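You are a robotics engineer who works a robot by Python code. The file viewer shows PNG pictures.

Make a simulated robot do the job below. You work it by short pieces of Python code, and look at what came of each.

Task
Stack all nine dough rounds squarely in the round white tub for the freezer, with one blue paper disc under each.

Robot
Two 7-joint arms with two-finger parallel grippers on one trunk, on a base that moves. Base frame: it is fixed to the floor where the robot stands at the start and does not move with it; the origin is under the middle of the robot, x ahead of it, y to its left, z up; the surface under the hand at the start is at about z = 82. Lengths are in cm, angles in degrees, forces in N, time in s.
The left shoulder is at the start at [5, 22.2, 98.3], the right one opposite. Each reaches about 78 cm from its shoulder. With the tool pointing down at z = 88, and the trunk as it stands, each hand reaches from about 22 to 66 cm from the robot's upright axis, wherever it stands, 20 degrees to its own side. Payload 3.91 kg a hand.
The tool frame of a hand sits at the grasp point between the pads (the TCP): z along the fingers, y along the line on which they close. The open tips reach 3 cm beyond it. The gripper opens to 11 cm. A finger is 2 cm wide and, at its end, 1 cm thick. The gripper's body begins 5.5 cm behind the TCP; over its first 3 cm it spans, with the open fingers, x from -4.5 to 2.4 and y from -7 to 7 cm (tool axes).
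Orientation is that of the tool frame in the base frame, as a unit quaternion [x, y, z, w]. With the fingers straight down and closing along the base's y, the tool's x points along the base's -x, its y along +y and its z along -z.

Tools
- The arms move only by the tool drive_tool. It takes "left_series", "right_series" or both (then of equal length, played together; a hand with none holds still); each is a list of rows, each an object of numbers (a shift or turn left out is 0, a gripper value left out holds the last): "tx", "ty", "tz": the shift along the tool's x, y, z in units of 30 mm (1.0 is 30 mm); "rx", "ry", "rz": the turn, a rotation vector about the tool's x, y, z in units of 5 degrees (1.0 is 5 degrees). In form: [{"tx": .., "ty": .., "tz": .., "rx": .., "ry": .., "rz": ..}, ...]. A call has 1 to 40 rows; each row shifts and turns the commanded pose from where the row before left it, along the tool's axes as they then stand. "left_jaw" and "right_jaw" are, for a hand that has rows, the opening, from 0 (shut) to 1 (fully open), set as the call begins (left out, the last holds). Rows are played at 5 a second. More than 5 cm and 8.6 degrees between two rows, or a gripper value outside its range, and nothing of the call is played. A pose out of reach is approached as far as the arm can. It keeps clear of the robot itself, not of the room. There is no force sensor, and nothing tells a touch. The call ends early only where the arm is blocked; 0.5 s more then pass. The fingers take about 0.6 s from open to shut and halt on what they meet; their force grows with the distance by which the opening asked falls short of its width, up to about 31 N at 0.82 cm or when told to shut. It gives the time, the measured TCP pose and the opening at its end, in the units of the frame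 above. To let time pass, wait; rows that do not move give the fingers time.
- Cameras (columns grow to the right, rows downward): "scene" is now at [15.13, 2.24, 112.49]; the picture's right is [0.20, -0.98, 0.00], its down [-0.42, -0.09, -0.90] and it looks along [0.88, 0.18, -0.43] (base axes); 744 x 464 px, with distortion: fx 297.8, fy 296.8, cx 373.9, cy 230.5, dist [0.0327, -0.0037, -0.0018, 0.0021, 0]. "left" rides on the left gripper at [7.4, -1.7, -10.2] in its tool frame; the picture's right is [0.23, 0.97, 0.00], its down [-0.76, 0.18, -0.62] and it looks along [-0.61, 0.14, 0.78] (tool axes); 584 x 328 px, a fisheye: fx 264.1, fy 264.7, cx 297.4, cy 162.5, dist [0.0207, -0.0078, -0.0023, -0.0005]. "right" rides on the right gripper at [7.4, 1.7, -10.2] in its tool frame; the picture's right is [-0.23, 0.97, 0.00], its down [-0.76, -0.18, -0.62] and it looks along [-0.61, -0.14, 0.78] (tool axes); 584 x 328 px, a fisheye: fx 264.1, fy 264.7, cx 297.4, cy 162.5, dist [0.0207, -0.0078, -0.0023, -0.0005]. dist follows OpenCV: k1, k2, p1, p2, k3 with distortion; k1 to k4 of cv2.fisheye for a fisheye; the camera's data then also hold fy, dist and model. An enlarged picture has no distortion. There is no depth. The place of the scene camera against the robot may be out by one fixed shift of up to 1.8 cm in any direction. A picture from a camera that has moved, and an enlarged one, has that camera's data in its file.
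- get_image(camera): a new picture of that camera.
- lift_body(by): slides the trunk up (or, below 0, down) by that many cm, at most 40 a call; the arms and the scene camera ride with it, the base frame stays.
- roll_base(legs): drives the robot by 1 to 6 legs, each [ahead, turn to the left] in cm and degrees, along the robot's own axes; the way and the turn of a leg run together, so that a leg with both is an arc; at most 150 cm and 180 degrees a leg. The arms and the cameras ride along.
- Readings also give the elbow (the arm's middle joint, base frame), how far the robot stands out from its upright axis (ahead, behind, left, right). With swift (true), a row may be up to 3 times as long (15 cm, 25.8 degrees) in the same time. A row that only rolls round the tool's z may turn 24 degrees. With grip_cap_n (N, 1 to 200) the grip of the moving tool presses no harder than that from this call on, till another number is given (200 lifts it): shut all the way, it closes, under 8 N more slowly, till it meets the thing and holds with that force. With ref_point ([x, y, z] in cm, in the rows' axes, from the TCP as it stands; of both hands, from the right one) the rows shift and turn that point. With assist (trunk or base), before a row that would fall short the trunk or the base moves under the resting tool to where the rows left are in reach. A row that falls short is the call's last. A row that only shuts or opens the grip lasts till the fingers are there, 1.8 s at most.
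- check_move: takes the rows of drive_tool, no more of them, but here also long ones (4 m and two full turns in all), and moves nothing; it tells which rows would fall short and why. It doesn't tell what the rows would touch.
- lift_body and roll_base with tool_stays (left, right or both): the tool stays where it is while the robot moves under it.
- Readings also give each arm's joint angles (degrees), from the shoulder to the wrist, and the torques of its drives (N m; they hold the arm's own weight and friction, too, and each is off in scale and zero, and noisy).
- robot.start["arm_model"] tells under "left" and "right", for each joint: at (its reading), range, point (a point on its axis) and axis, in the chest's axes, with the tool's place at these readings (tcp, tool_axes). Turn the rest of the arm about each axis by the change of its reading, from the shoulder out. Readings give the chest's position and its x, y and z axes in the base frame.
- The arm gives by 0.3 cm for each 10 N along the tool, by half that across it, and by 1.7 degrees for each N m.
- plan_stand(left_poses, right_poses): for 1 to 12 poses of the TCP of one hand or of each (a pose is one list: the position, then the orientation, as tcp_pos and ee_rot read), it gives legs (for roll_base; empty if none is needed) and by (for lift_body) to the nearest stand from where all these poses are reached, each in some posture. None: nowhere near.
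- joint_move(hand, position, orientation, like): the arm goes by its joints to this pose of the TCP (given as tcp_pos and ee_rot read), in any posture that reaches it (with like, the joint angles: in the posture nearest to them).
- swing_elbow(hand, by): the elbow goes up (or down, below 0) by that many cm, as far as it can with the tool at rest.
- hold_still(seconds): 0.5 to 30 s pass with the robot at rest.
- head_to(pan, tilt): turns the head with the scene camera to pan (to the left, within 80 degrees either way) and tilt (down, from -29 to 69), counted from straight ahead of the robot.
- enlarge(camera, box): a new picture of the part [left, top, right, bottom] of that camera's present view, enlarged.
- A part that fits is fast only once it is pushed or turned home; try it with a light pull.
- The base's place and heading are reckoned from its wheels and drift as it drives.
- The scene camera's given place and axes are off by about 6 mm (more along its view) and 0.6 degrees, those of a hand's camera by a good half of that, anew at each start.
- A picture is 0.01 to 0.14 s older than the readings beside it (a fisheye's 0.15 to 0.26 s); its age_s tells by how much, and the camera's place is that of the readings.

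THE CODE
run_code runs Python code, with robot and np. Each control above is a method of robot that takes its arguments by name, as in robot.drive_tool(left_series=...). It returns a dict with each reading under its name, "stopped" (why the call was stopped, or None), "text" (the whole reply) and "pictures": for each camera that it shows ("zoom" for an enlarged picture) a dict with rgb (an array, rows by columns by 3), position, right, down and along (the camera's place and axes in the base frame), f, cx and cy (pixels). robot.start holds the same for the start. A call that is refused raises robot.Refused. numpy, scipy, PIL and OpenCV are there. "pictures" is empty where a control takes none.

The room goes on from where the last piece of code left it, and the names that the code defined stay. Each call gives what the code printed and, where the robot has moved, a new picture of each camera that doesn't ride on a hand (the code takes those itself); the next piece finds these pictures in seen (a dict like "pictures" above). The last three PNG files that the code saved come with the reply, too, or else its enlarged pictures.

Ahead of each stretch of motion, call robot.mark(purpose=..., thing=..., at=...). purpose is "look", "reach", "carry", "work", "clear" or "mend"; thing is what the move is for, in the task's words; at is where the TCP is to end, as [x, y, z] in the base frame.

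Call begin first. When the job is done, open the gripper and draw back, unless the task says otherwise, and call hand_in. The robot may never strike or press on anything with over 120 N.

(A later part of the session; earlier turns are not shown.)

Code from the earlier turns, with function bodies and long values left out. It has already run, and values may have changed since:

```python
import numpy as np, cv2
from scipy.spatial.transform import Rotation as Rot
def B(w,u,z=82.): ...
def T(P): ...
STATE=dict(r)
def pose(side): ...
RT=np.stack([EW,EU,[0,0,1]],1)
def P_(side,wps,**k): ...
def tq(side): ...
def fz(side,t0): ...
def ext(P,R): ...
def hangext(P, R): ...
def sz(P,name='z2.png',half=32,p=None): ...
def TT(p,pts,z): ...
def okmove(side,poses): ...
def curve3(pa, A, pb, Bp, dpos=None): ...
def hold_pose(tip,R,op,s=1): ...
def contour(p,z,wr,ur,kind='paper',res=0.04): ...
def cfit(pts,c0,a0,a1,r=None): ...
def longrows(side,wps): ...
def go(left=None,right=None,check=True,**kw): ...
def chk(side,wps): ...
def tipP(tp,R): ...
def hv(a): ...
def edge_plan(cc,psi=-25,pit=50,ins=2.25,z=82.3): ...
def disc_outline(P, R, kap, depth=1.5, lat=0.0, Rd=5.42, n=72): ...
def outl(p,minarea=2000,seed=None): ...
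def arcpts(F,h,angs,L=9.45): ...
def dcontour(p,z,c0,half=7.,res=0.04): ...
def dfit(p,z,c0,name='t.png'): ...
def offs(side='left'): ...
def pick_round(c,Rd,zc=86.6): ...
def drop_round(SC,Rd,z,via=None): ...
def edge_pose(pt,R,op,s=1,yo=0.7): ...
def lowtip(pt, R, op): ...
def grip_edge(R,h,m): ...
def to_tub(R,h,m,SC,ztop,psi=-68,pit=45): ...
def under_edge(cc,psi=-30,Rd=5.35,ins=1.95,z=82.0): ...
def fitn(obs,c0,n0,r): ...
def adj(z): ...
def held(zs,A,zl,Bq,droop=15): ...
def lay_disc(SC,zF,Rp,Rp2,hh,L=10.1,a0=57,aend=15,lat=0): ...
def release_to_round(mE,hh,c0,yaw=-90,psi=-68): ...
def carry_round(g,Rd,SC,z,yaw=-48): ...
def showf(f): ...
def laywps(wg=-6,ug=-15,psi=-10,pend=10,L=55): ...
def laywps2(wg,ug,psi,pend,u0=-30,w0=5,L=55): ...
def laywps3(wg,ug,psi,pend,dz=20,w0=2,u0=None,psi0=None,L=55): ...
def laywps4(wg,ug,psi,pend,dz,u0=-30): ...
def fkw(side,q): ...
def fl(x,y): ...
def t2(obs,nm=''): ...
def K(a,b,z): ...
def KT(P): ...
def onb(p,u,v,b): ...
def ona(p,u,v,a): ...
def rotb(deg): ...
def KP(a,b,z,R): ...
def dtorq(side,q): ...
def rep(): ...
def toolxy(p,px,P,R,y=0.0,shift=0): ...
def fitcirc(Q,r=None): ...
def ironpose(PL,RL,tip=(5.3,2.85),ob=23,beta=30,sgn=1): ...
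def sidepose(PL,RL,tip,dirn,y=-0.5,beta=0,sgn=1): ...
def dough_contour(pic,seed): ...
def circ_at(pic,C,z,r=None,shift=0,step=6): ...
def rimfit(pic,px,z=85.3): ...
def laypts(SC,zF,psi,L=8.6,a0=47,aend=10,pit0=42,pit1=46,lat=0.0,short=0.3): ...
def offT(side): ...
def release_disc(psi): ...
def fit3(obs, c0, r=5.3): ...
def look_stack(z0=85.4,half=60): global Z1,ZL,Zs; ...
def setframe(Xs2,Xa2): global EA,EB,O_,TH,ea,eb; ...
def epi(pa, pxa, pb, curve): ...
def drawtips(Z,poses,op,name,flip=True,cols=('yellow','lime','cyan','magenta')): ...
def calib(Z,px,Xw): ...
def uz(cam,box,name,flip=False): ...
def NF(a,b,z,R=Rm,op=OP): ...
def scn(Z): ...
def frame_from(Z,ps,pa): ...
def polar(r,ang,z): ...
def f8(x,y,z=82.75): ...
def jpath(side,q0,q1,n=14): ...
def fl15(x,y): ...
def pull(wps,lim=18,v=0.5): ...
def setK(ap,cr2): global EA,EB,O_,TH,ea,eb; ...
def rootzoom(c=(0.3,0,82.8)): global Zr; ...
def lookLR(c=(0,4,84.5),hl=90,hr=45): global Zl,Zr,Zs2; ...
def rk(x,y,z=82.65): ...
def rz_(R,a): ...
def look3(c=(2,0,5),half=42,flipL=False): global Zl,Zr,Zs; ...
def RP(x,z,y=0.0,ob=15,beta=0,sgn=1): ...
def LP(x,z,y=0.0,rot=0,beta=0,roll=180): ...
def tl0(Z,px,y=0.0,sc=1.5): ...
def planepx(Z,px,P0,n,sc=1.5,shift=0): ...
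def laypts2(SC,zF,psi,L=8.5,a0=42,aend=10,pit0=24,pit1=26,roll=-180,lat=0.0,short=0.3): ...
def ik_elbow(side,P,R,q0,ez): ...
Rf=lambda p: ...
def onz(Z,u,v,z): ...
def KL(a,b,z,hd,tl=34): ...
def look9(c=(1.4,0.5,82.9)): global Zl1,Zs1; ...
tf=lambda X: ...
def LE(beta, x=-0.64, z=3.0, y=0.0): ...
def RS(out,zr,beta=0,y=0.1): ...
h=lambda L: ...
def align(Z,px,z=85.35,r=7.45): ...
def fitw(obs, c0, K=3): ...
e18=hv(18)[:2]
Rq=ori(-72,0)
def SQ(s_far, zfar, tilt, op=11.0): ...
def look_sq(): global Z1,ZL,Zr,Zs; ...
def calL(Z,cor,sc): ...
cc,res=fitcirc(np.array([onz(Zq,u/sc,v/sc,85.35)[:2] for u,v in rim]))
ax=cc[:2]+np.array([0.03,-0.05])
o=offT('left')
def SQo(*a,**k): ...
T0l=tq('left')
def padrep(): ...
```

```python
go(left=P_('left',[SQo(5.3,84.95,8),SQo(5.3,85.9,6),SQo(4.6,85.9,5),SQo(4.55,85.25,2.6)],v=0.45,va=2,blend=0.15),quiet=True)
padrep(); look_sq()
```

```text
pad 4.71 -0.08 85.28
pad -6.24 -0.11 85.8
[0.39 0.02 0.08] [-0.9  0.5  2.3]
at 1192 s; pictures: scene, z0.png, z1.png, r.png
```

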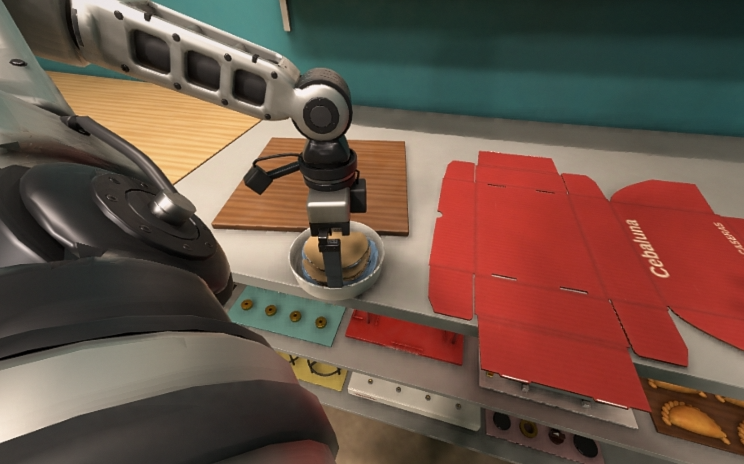

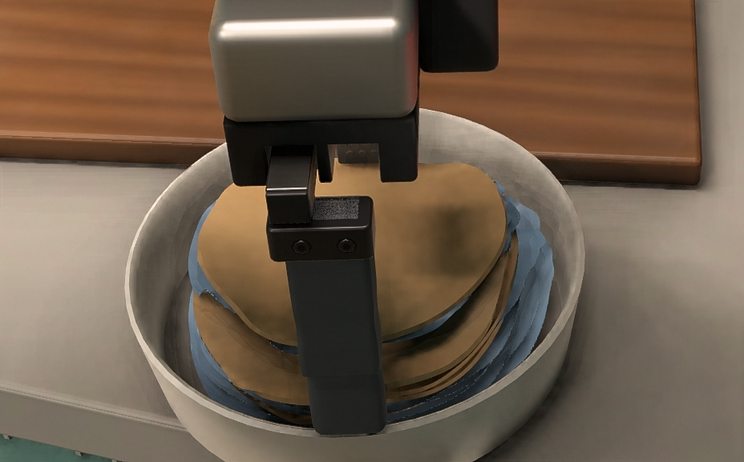

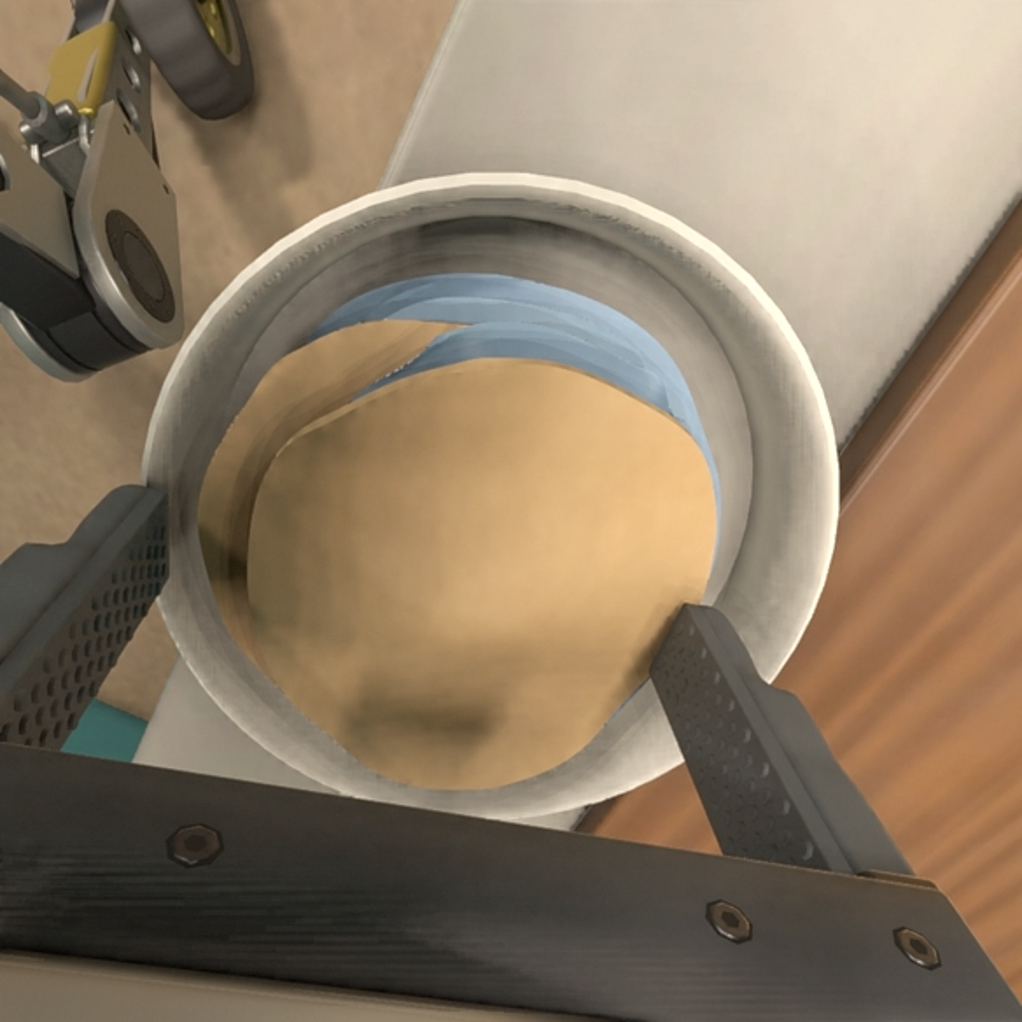

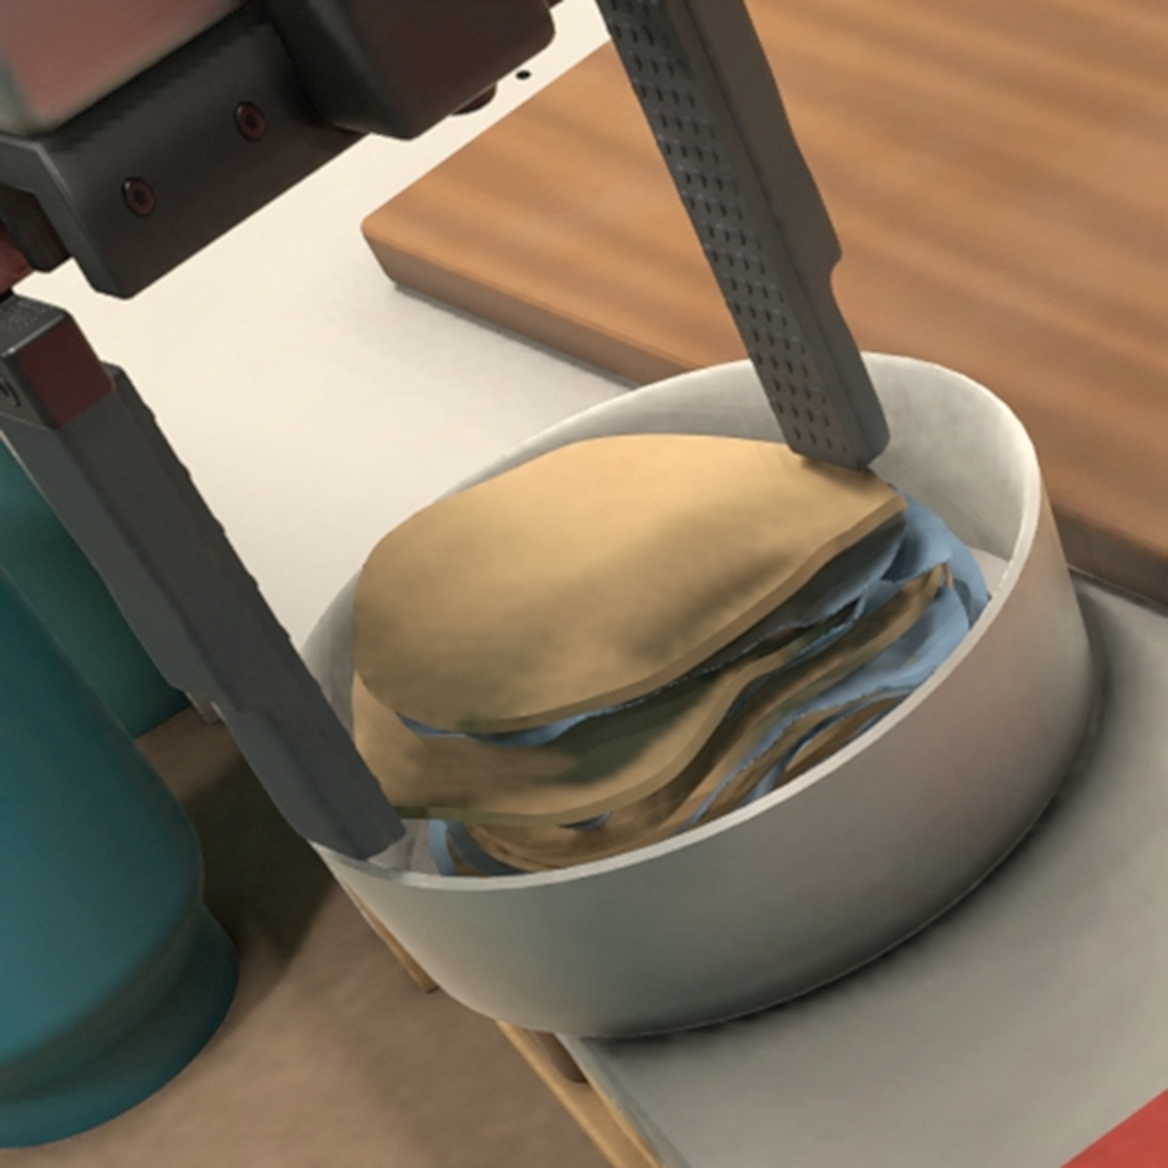

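```python
for op,tl in ((10.55,2.4),(10.1,1.6),(9.65,1.2)):
    go(left=[SQo(4.62,85.25,tl,op=op)],lj=op,quiet=True)
padrep(); look_sq()
```

```text
pad 4.59 0.03 85.26
pad -5.12 0.0 85.46
[0.12 0.05 0.04] [-0.9  0.6  1.9]
at 1194 s; pictures: scene, z0.png, z1.png, r.png
```

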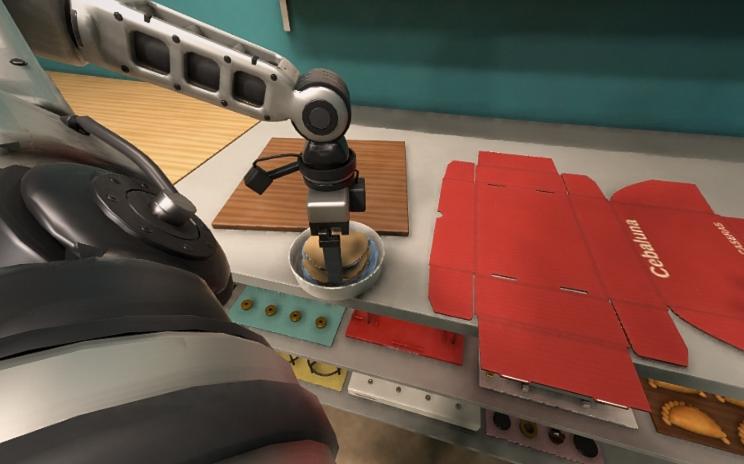

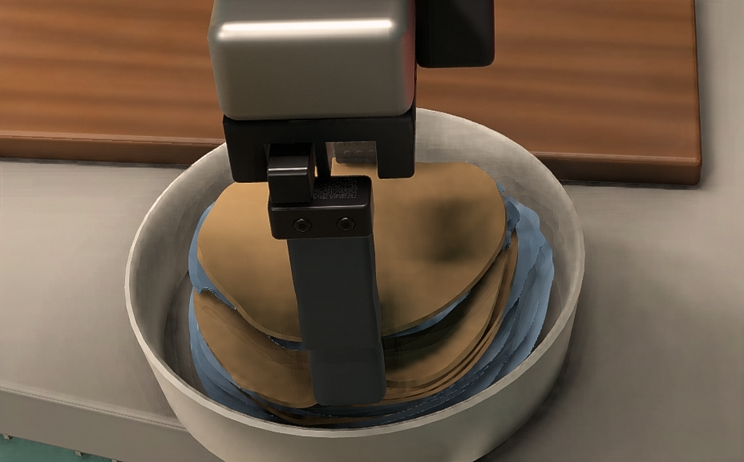

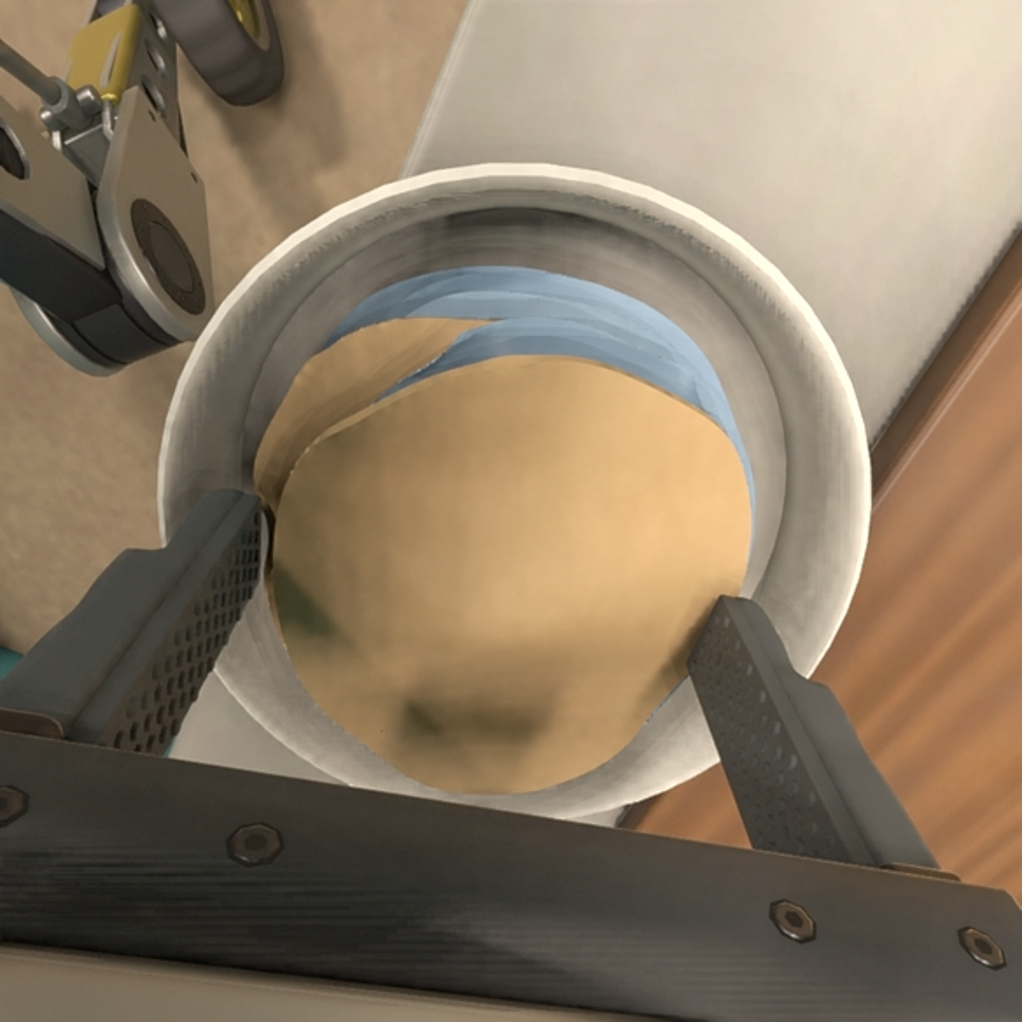

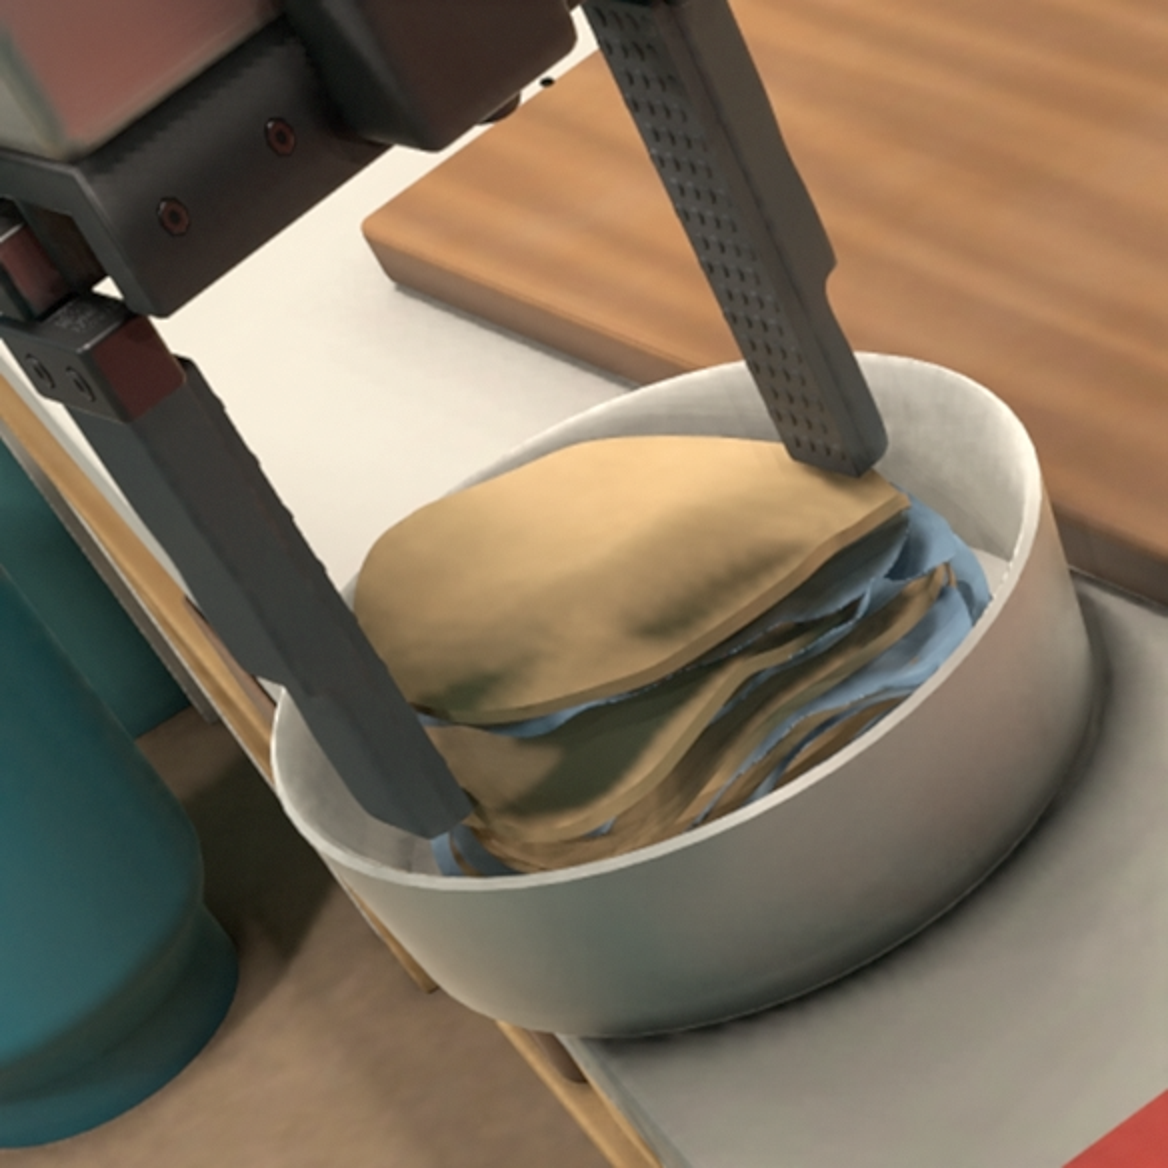

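```python
def SN(s_near,zn,tilt,op):
    R=Rq@Rot.from_euler('x',tilt,degrees=True).as_matrix()
    return (B(*(ax+s_near*e18),zn)-R@np.array([0,-op/2,3.0])-RT@o,R)
go(left=P_('left',[SN(-5.0,85.4,-4.5,9.65)],v=0.3,va=2),quiet=True)
padrep(); look_sq()
```

```text
pad 4.62 -0.08 86.19
pad -5.06 -0.12 85.39
[ 0.18 -0.06  0.04] [-1.3  0.8  3.6]
at 1196 s; pictures: scene, z0.png, z1.png, r.png
```

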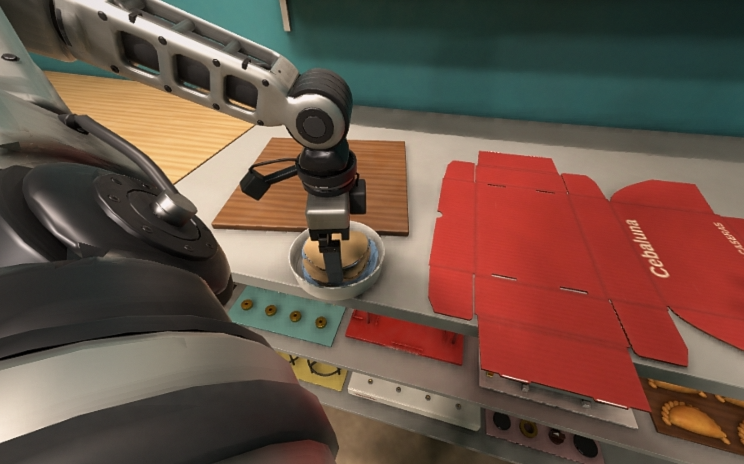

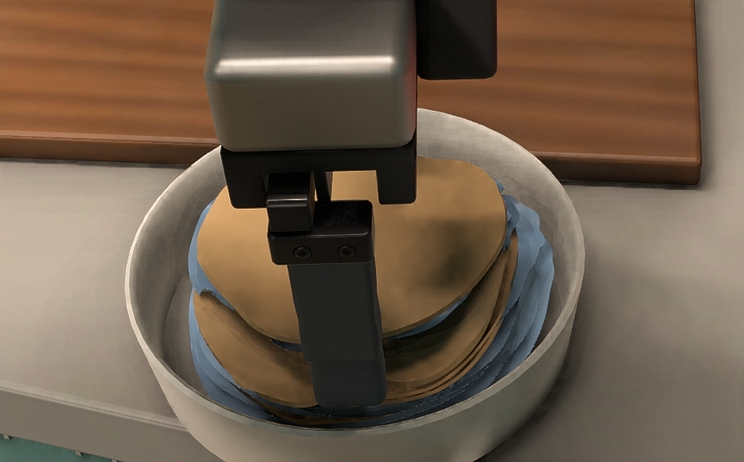

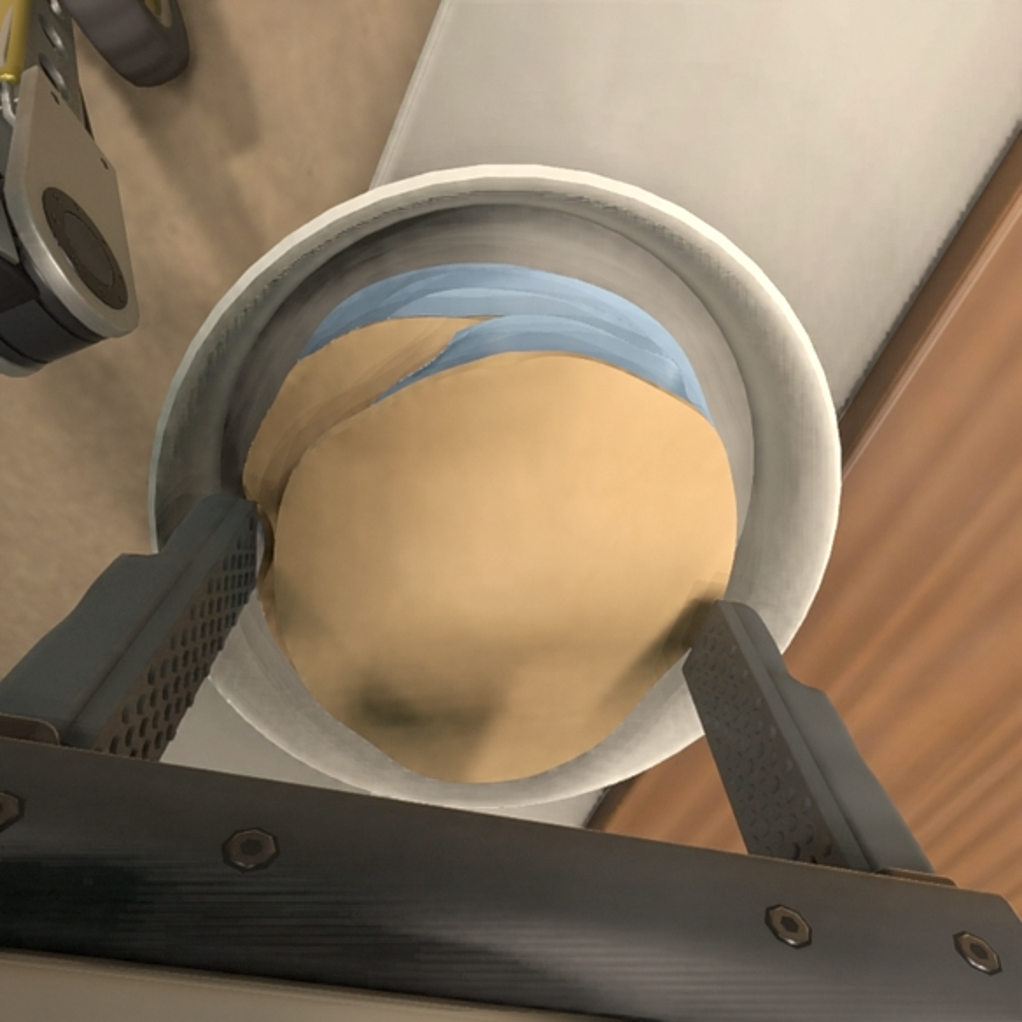

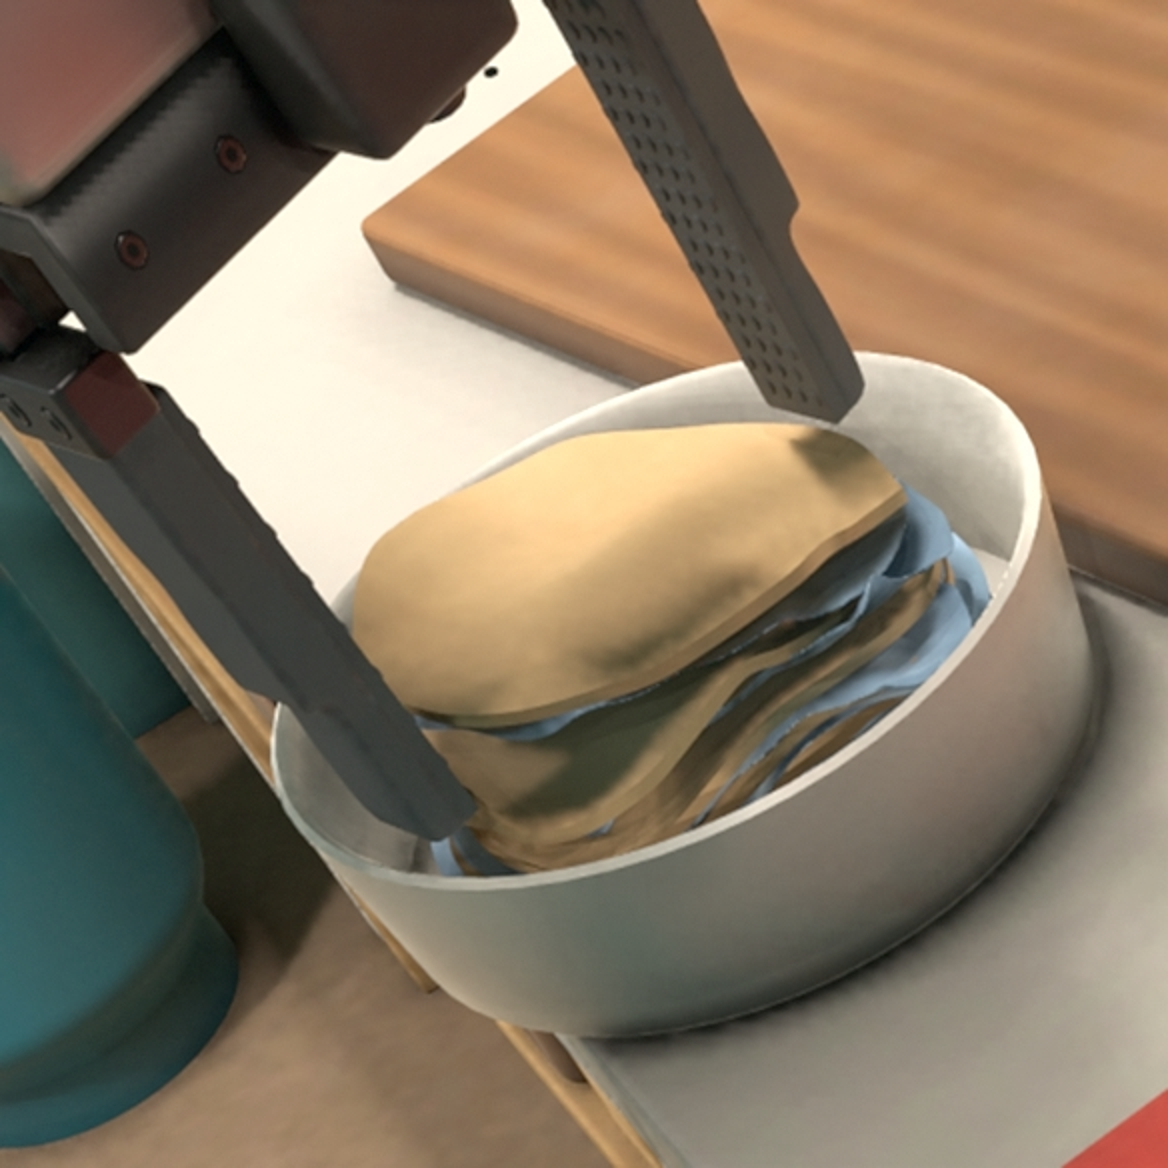

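```python
go(left=P_('left',[SN(-5.7,85.5,-4.5,9.65),SN(-6.25,85.8,-4.5,9.65)],v=0.4,blend=0.1),quiet=True)
padrep(); look_sq()
```

```text
pad 3.29 0.0 86.69
pad -6.37 -0.04 85.91
[0.09 0.   0.15] [-0.  -0.4  0.9]
at 1197 s; pictures: scene, z0.png, z1.png, r.png
```

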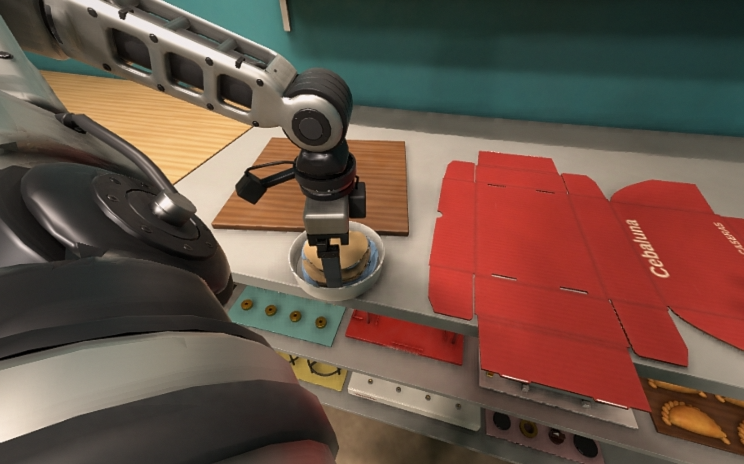

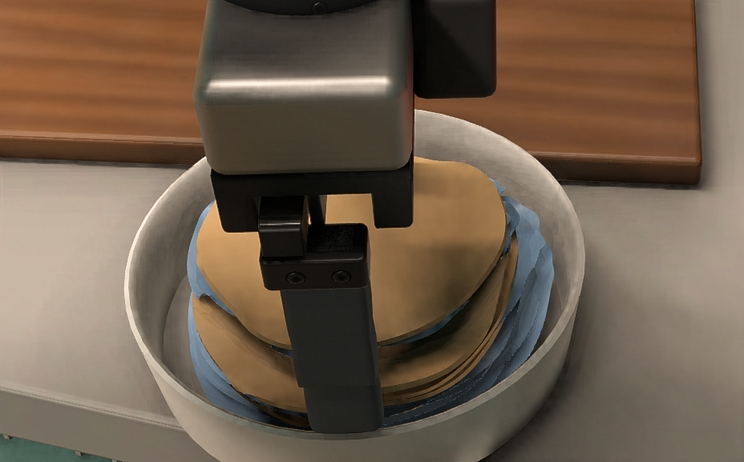

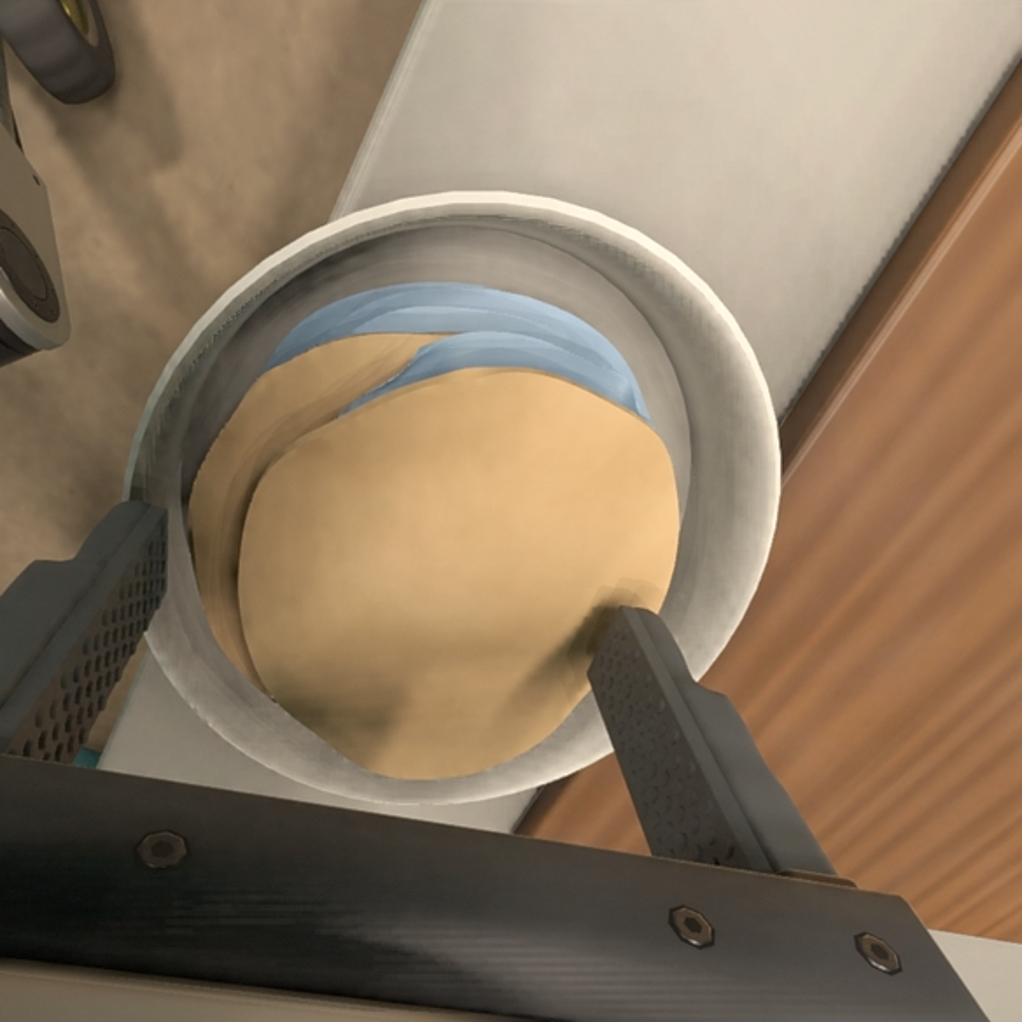

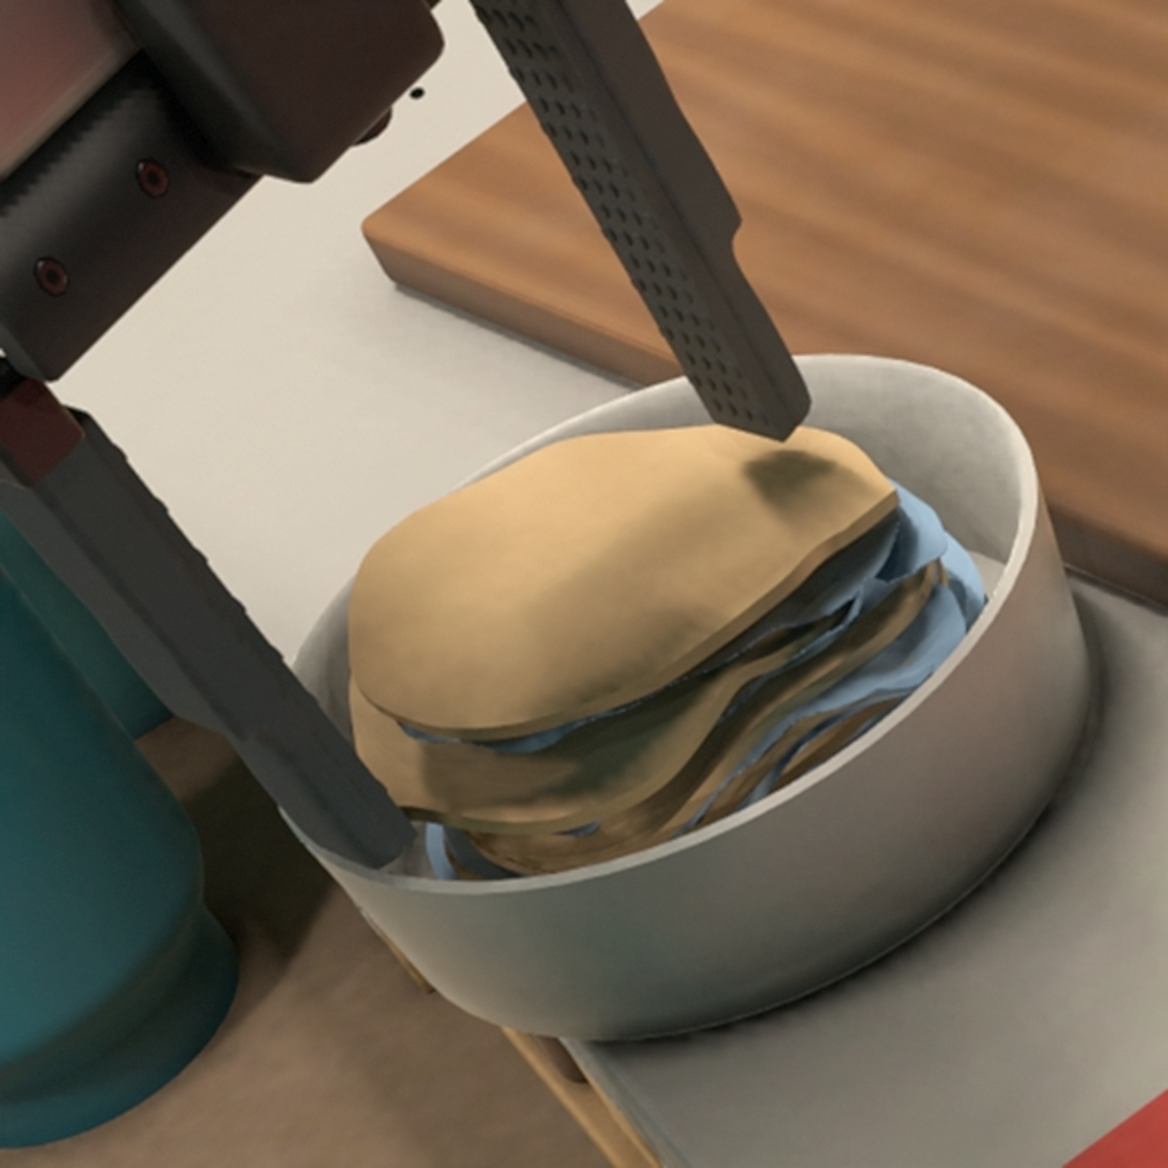

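```python
go(left=P_('left',[SN(-5.75,85.62,-5,9.65),SN(-5.45,85.65,-5,9.65),SN(-4.7,85.95,-5,9.65)],v=0.35,blend=0.1),quiet=True)
padrep(); look_sq()
```

```text
pad 4.79 0.08 86.9
pad -4.86 0.04 86.04
[0.03 0.06 0.13] [-0.8 -0.7  0. ]
at 1199 s; pictures: scene, z0.png, z1.png, r.png
```

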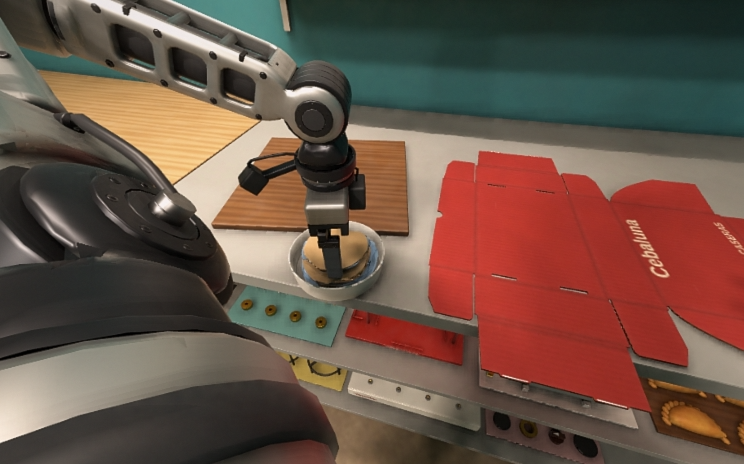

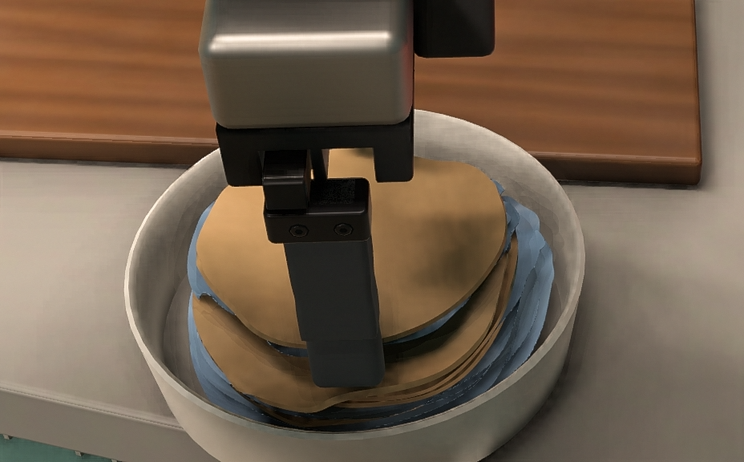

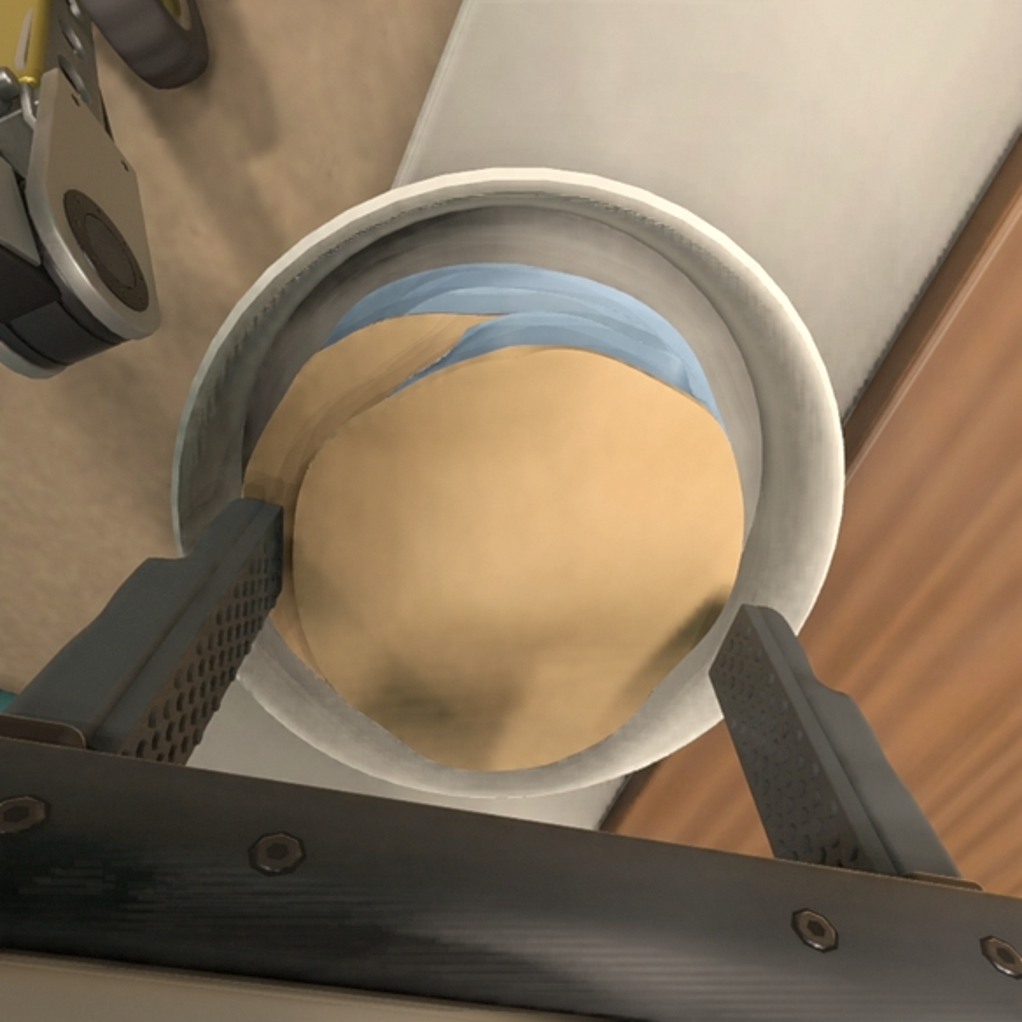

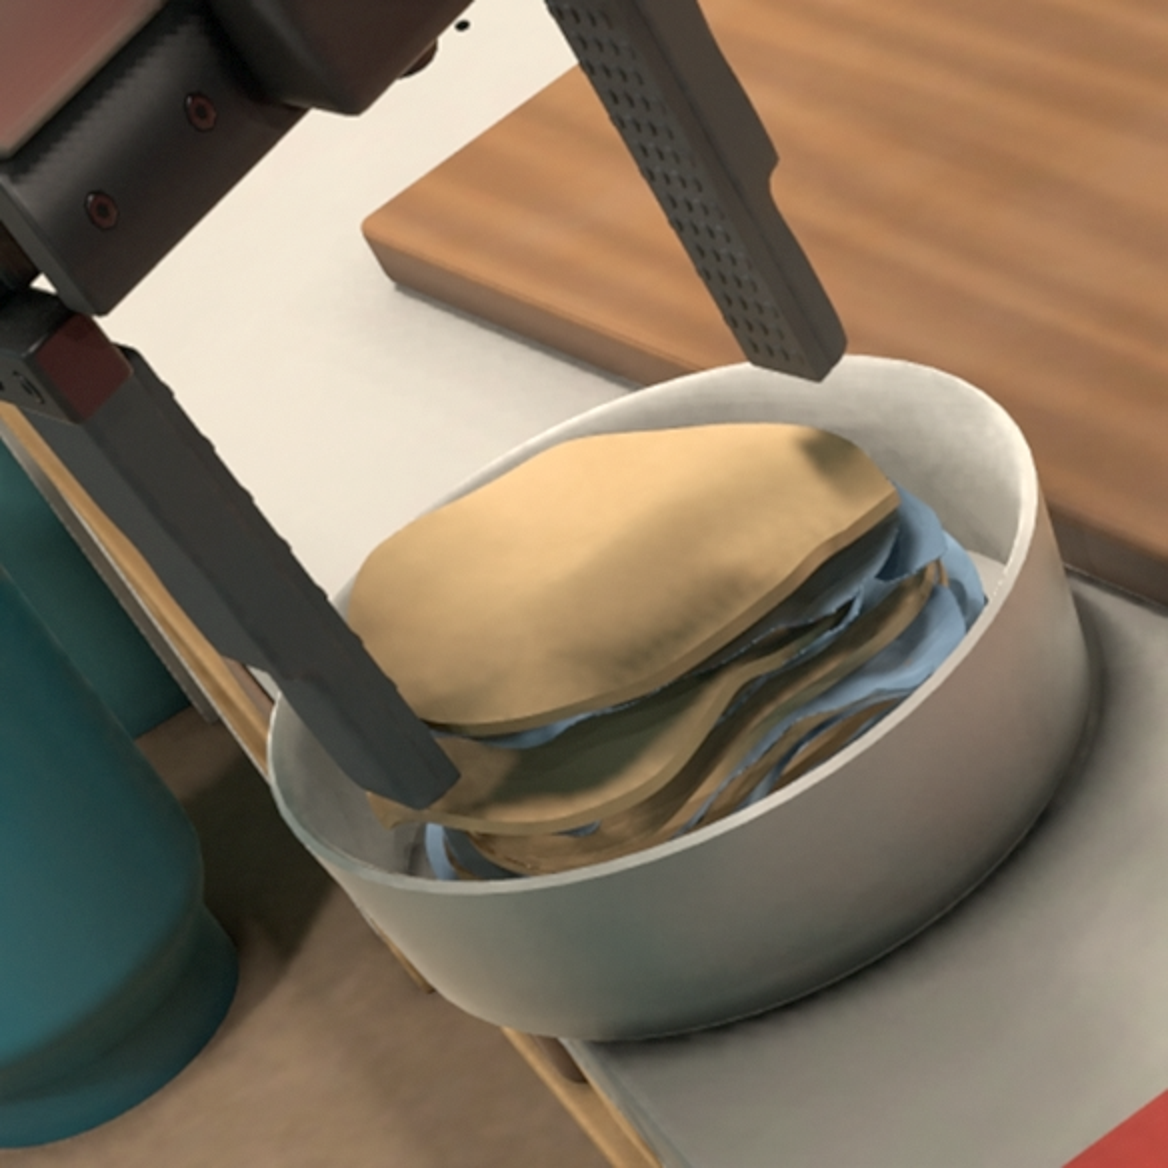

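```python
go(left=P_('left',[SN(-5.3,88.2,-2,9.65)],v=1.2),quiet=True)
look_sq()
```

```text
at 1200 s; pictures: scene, z0.png, z1.png, r.png
```

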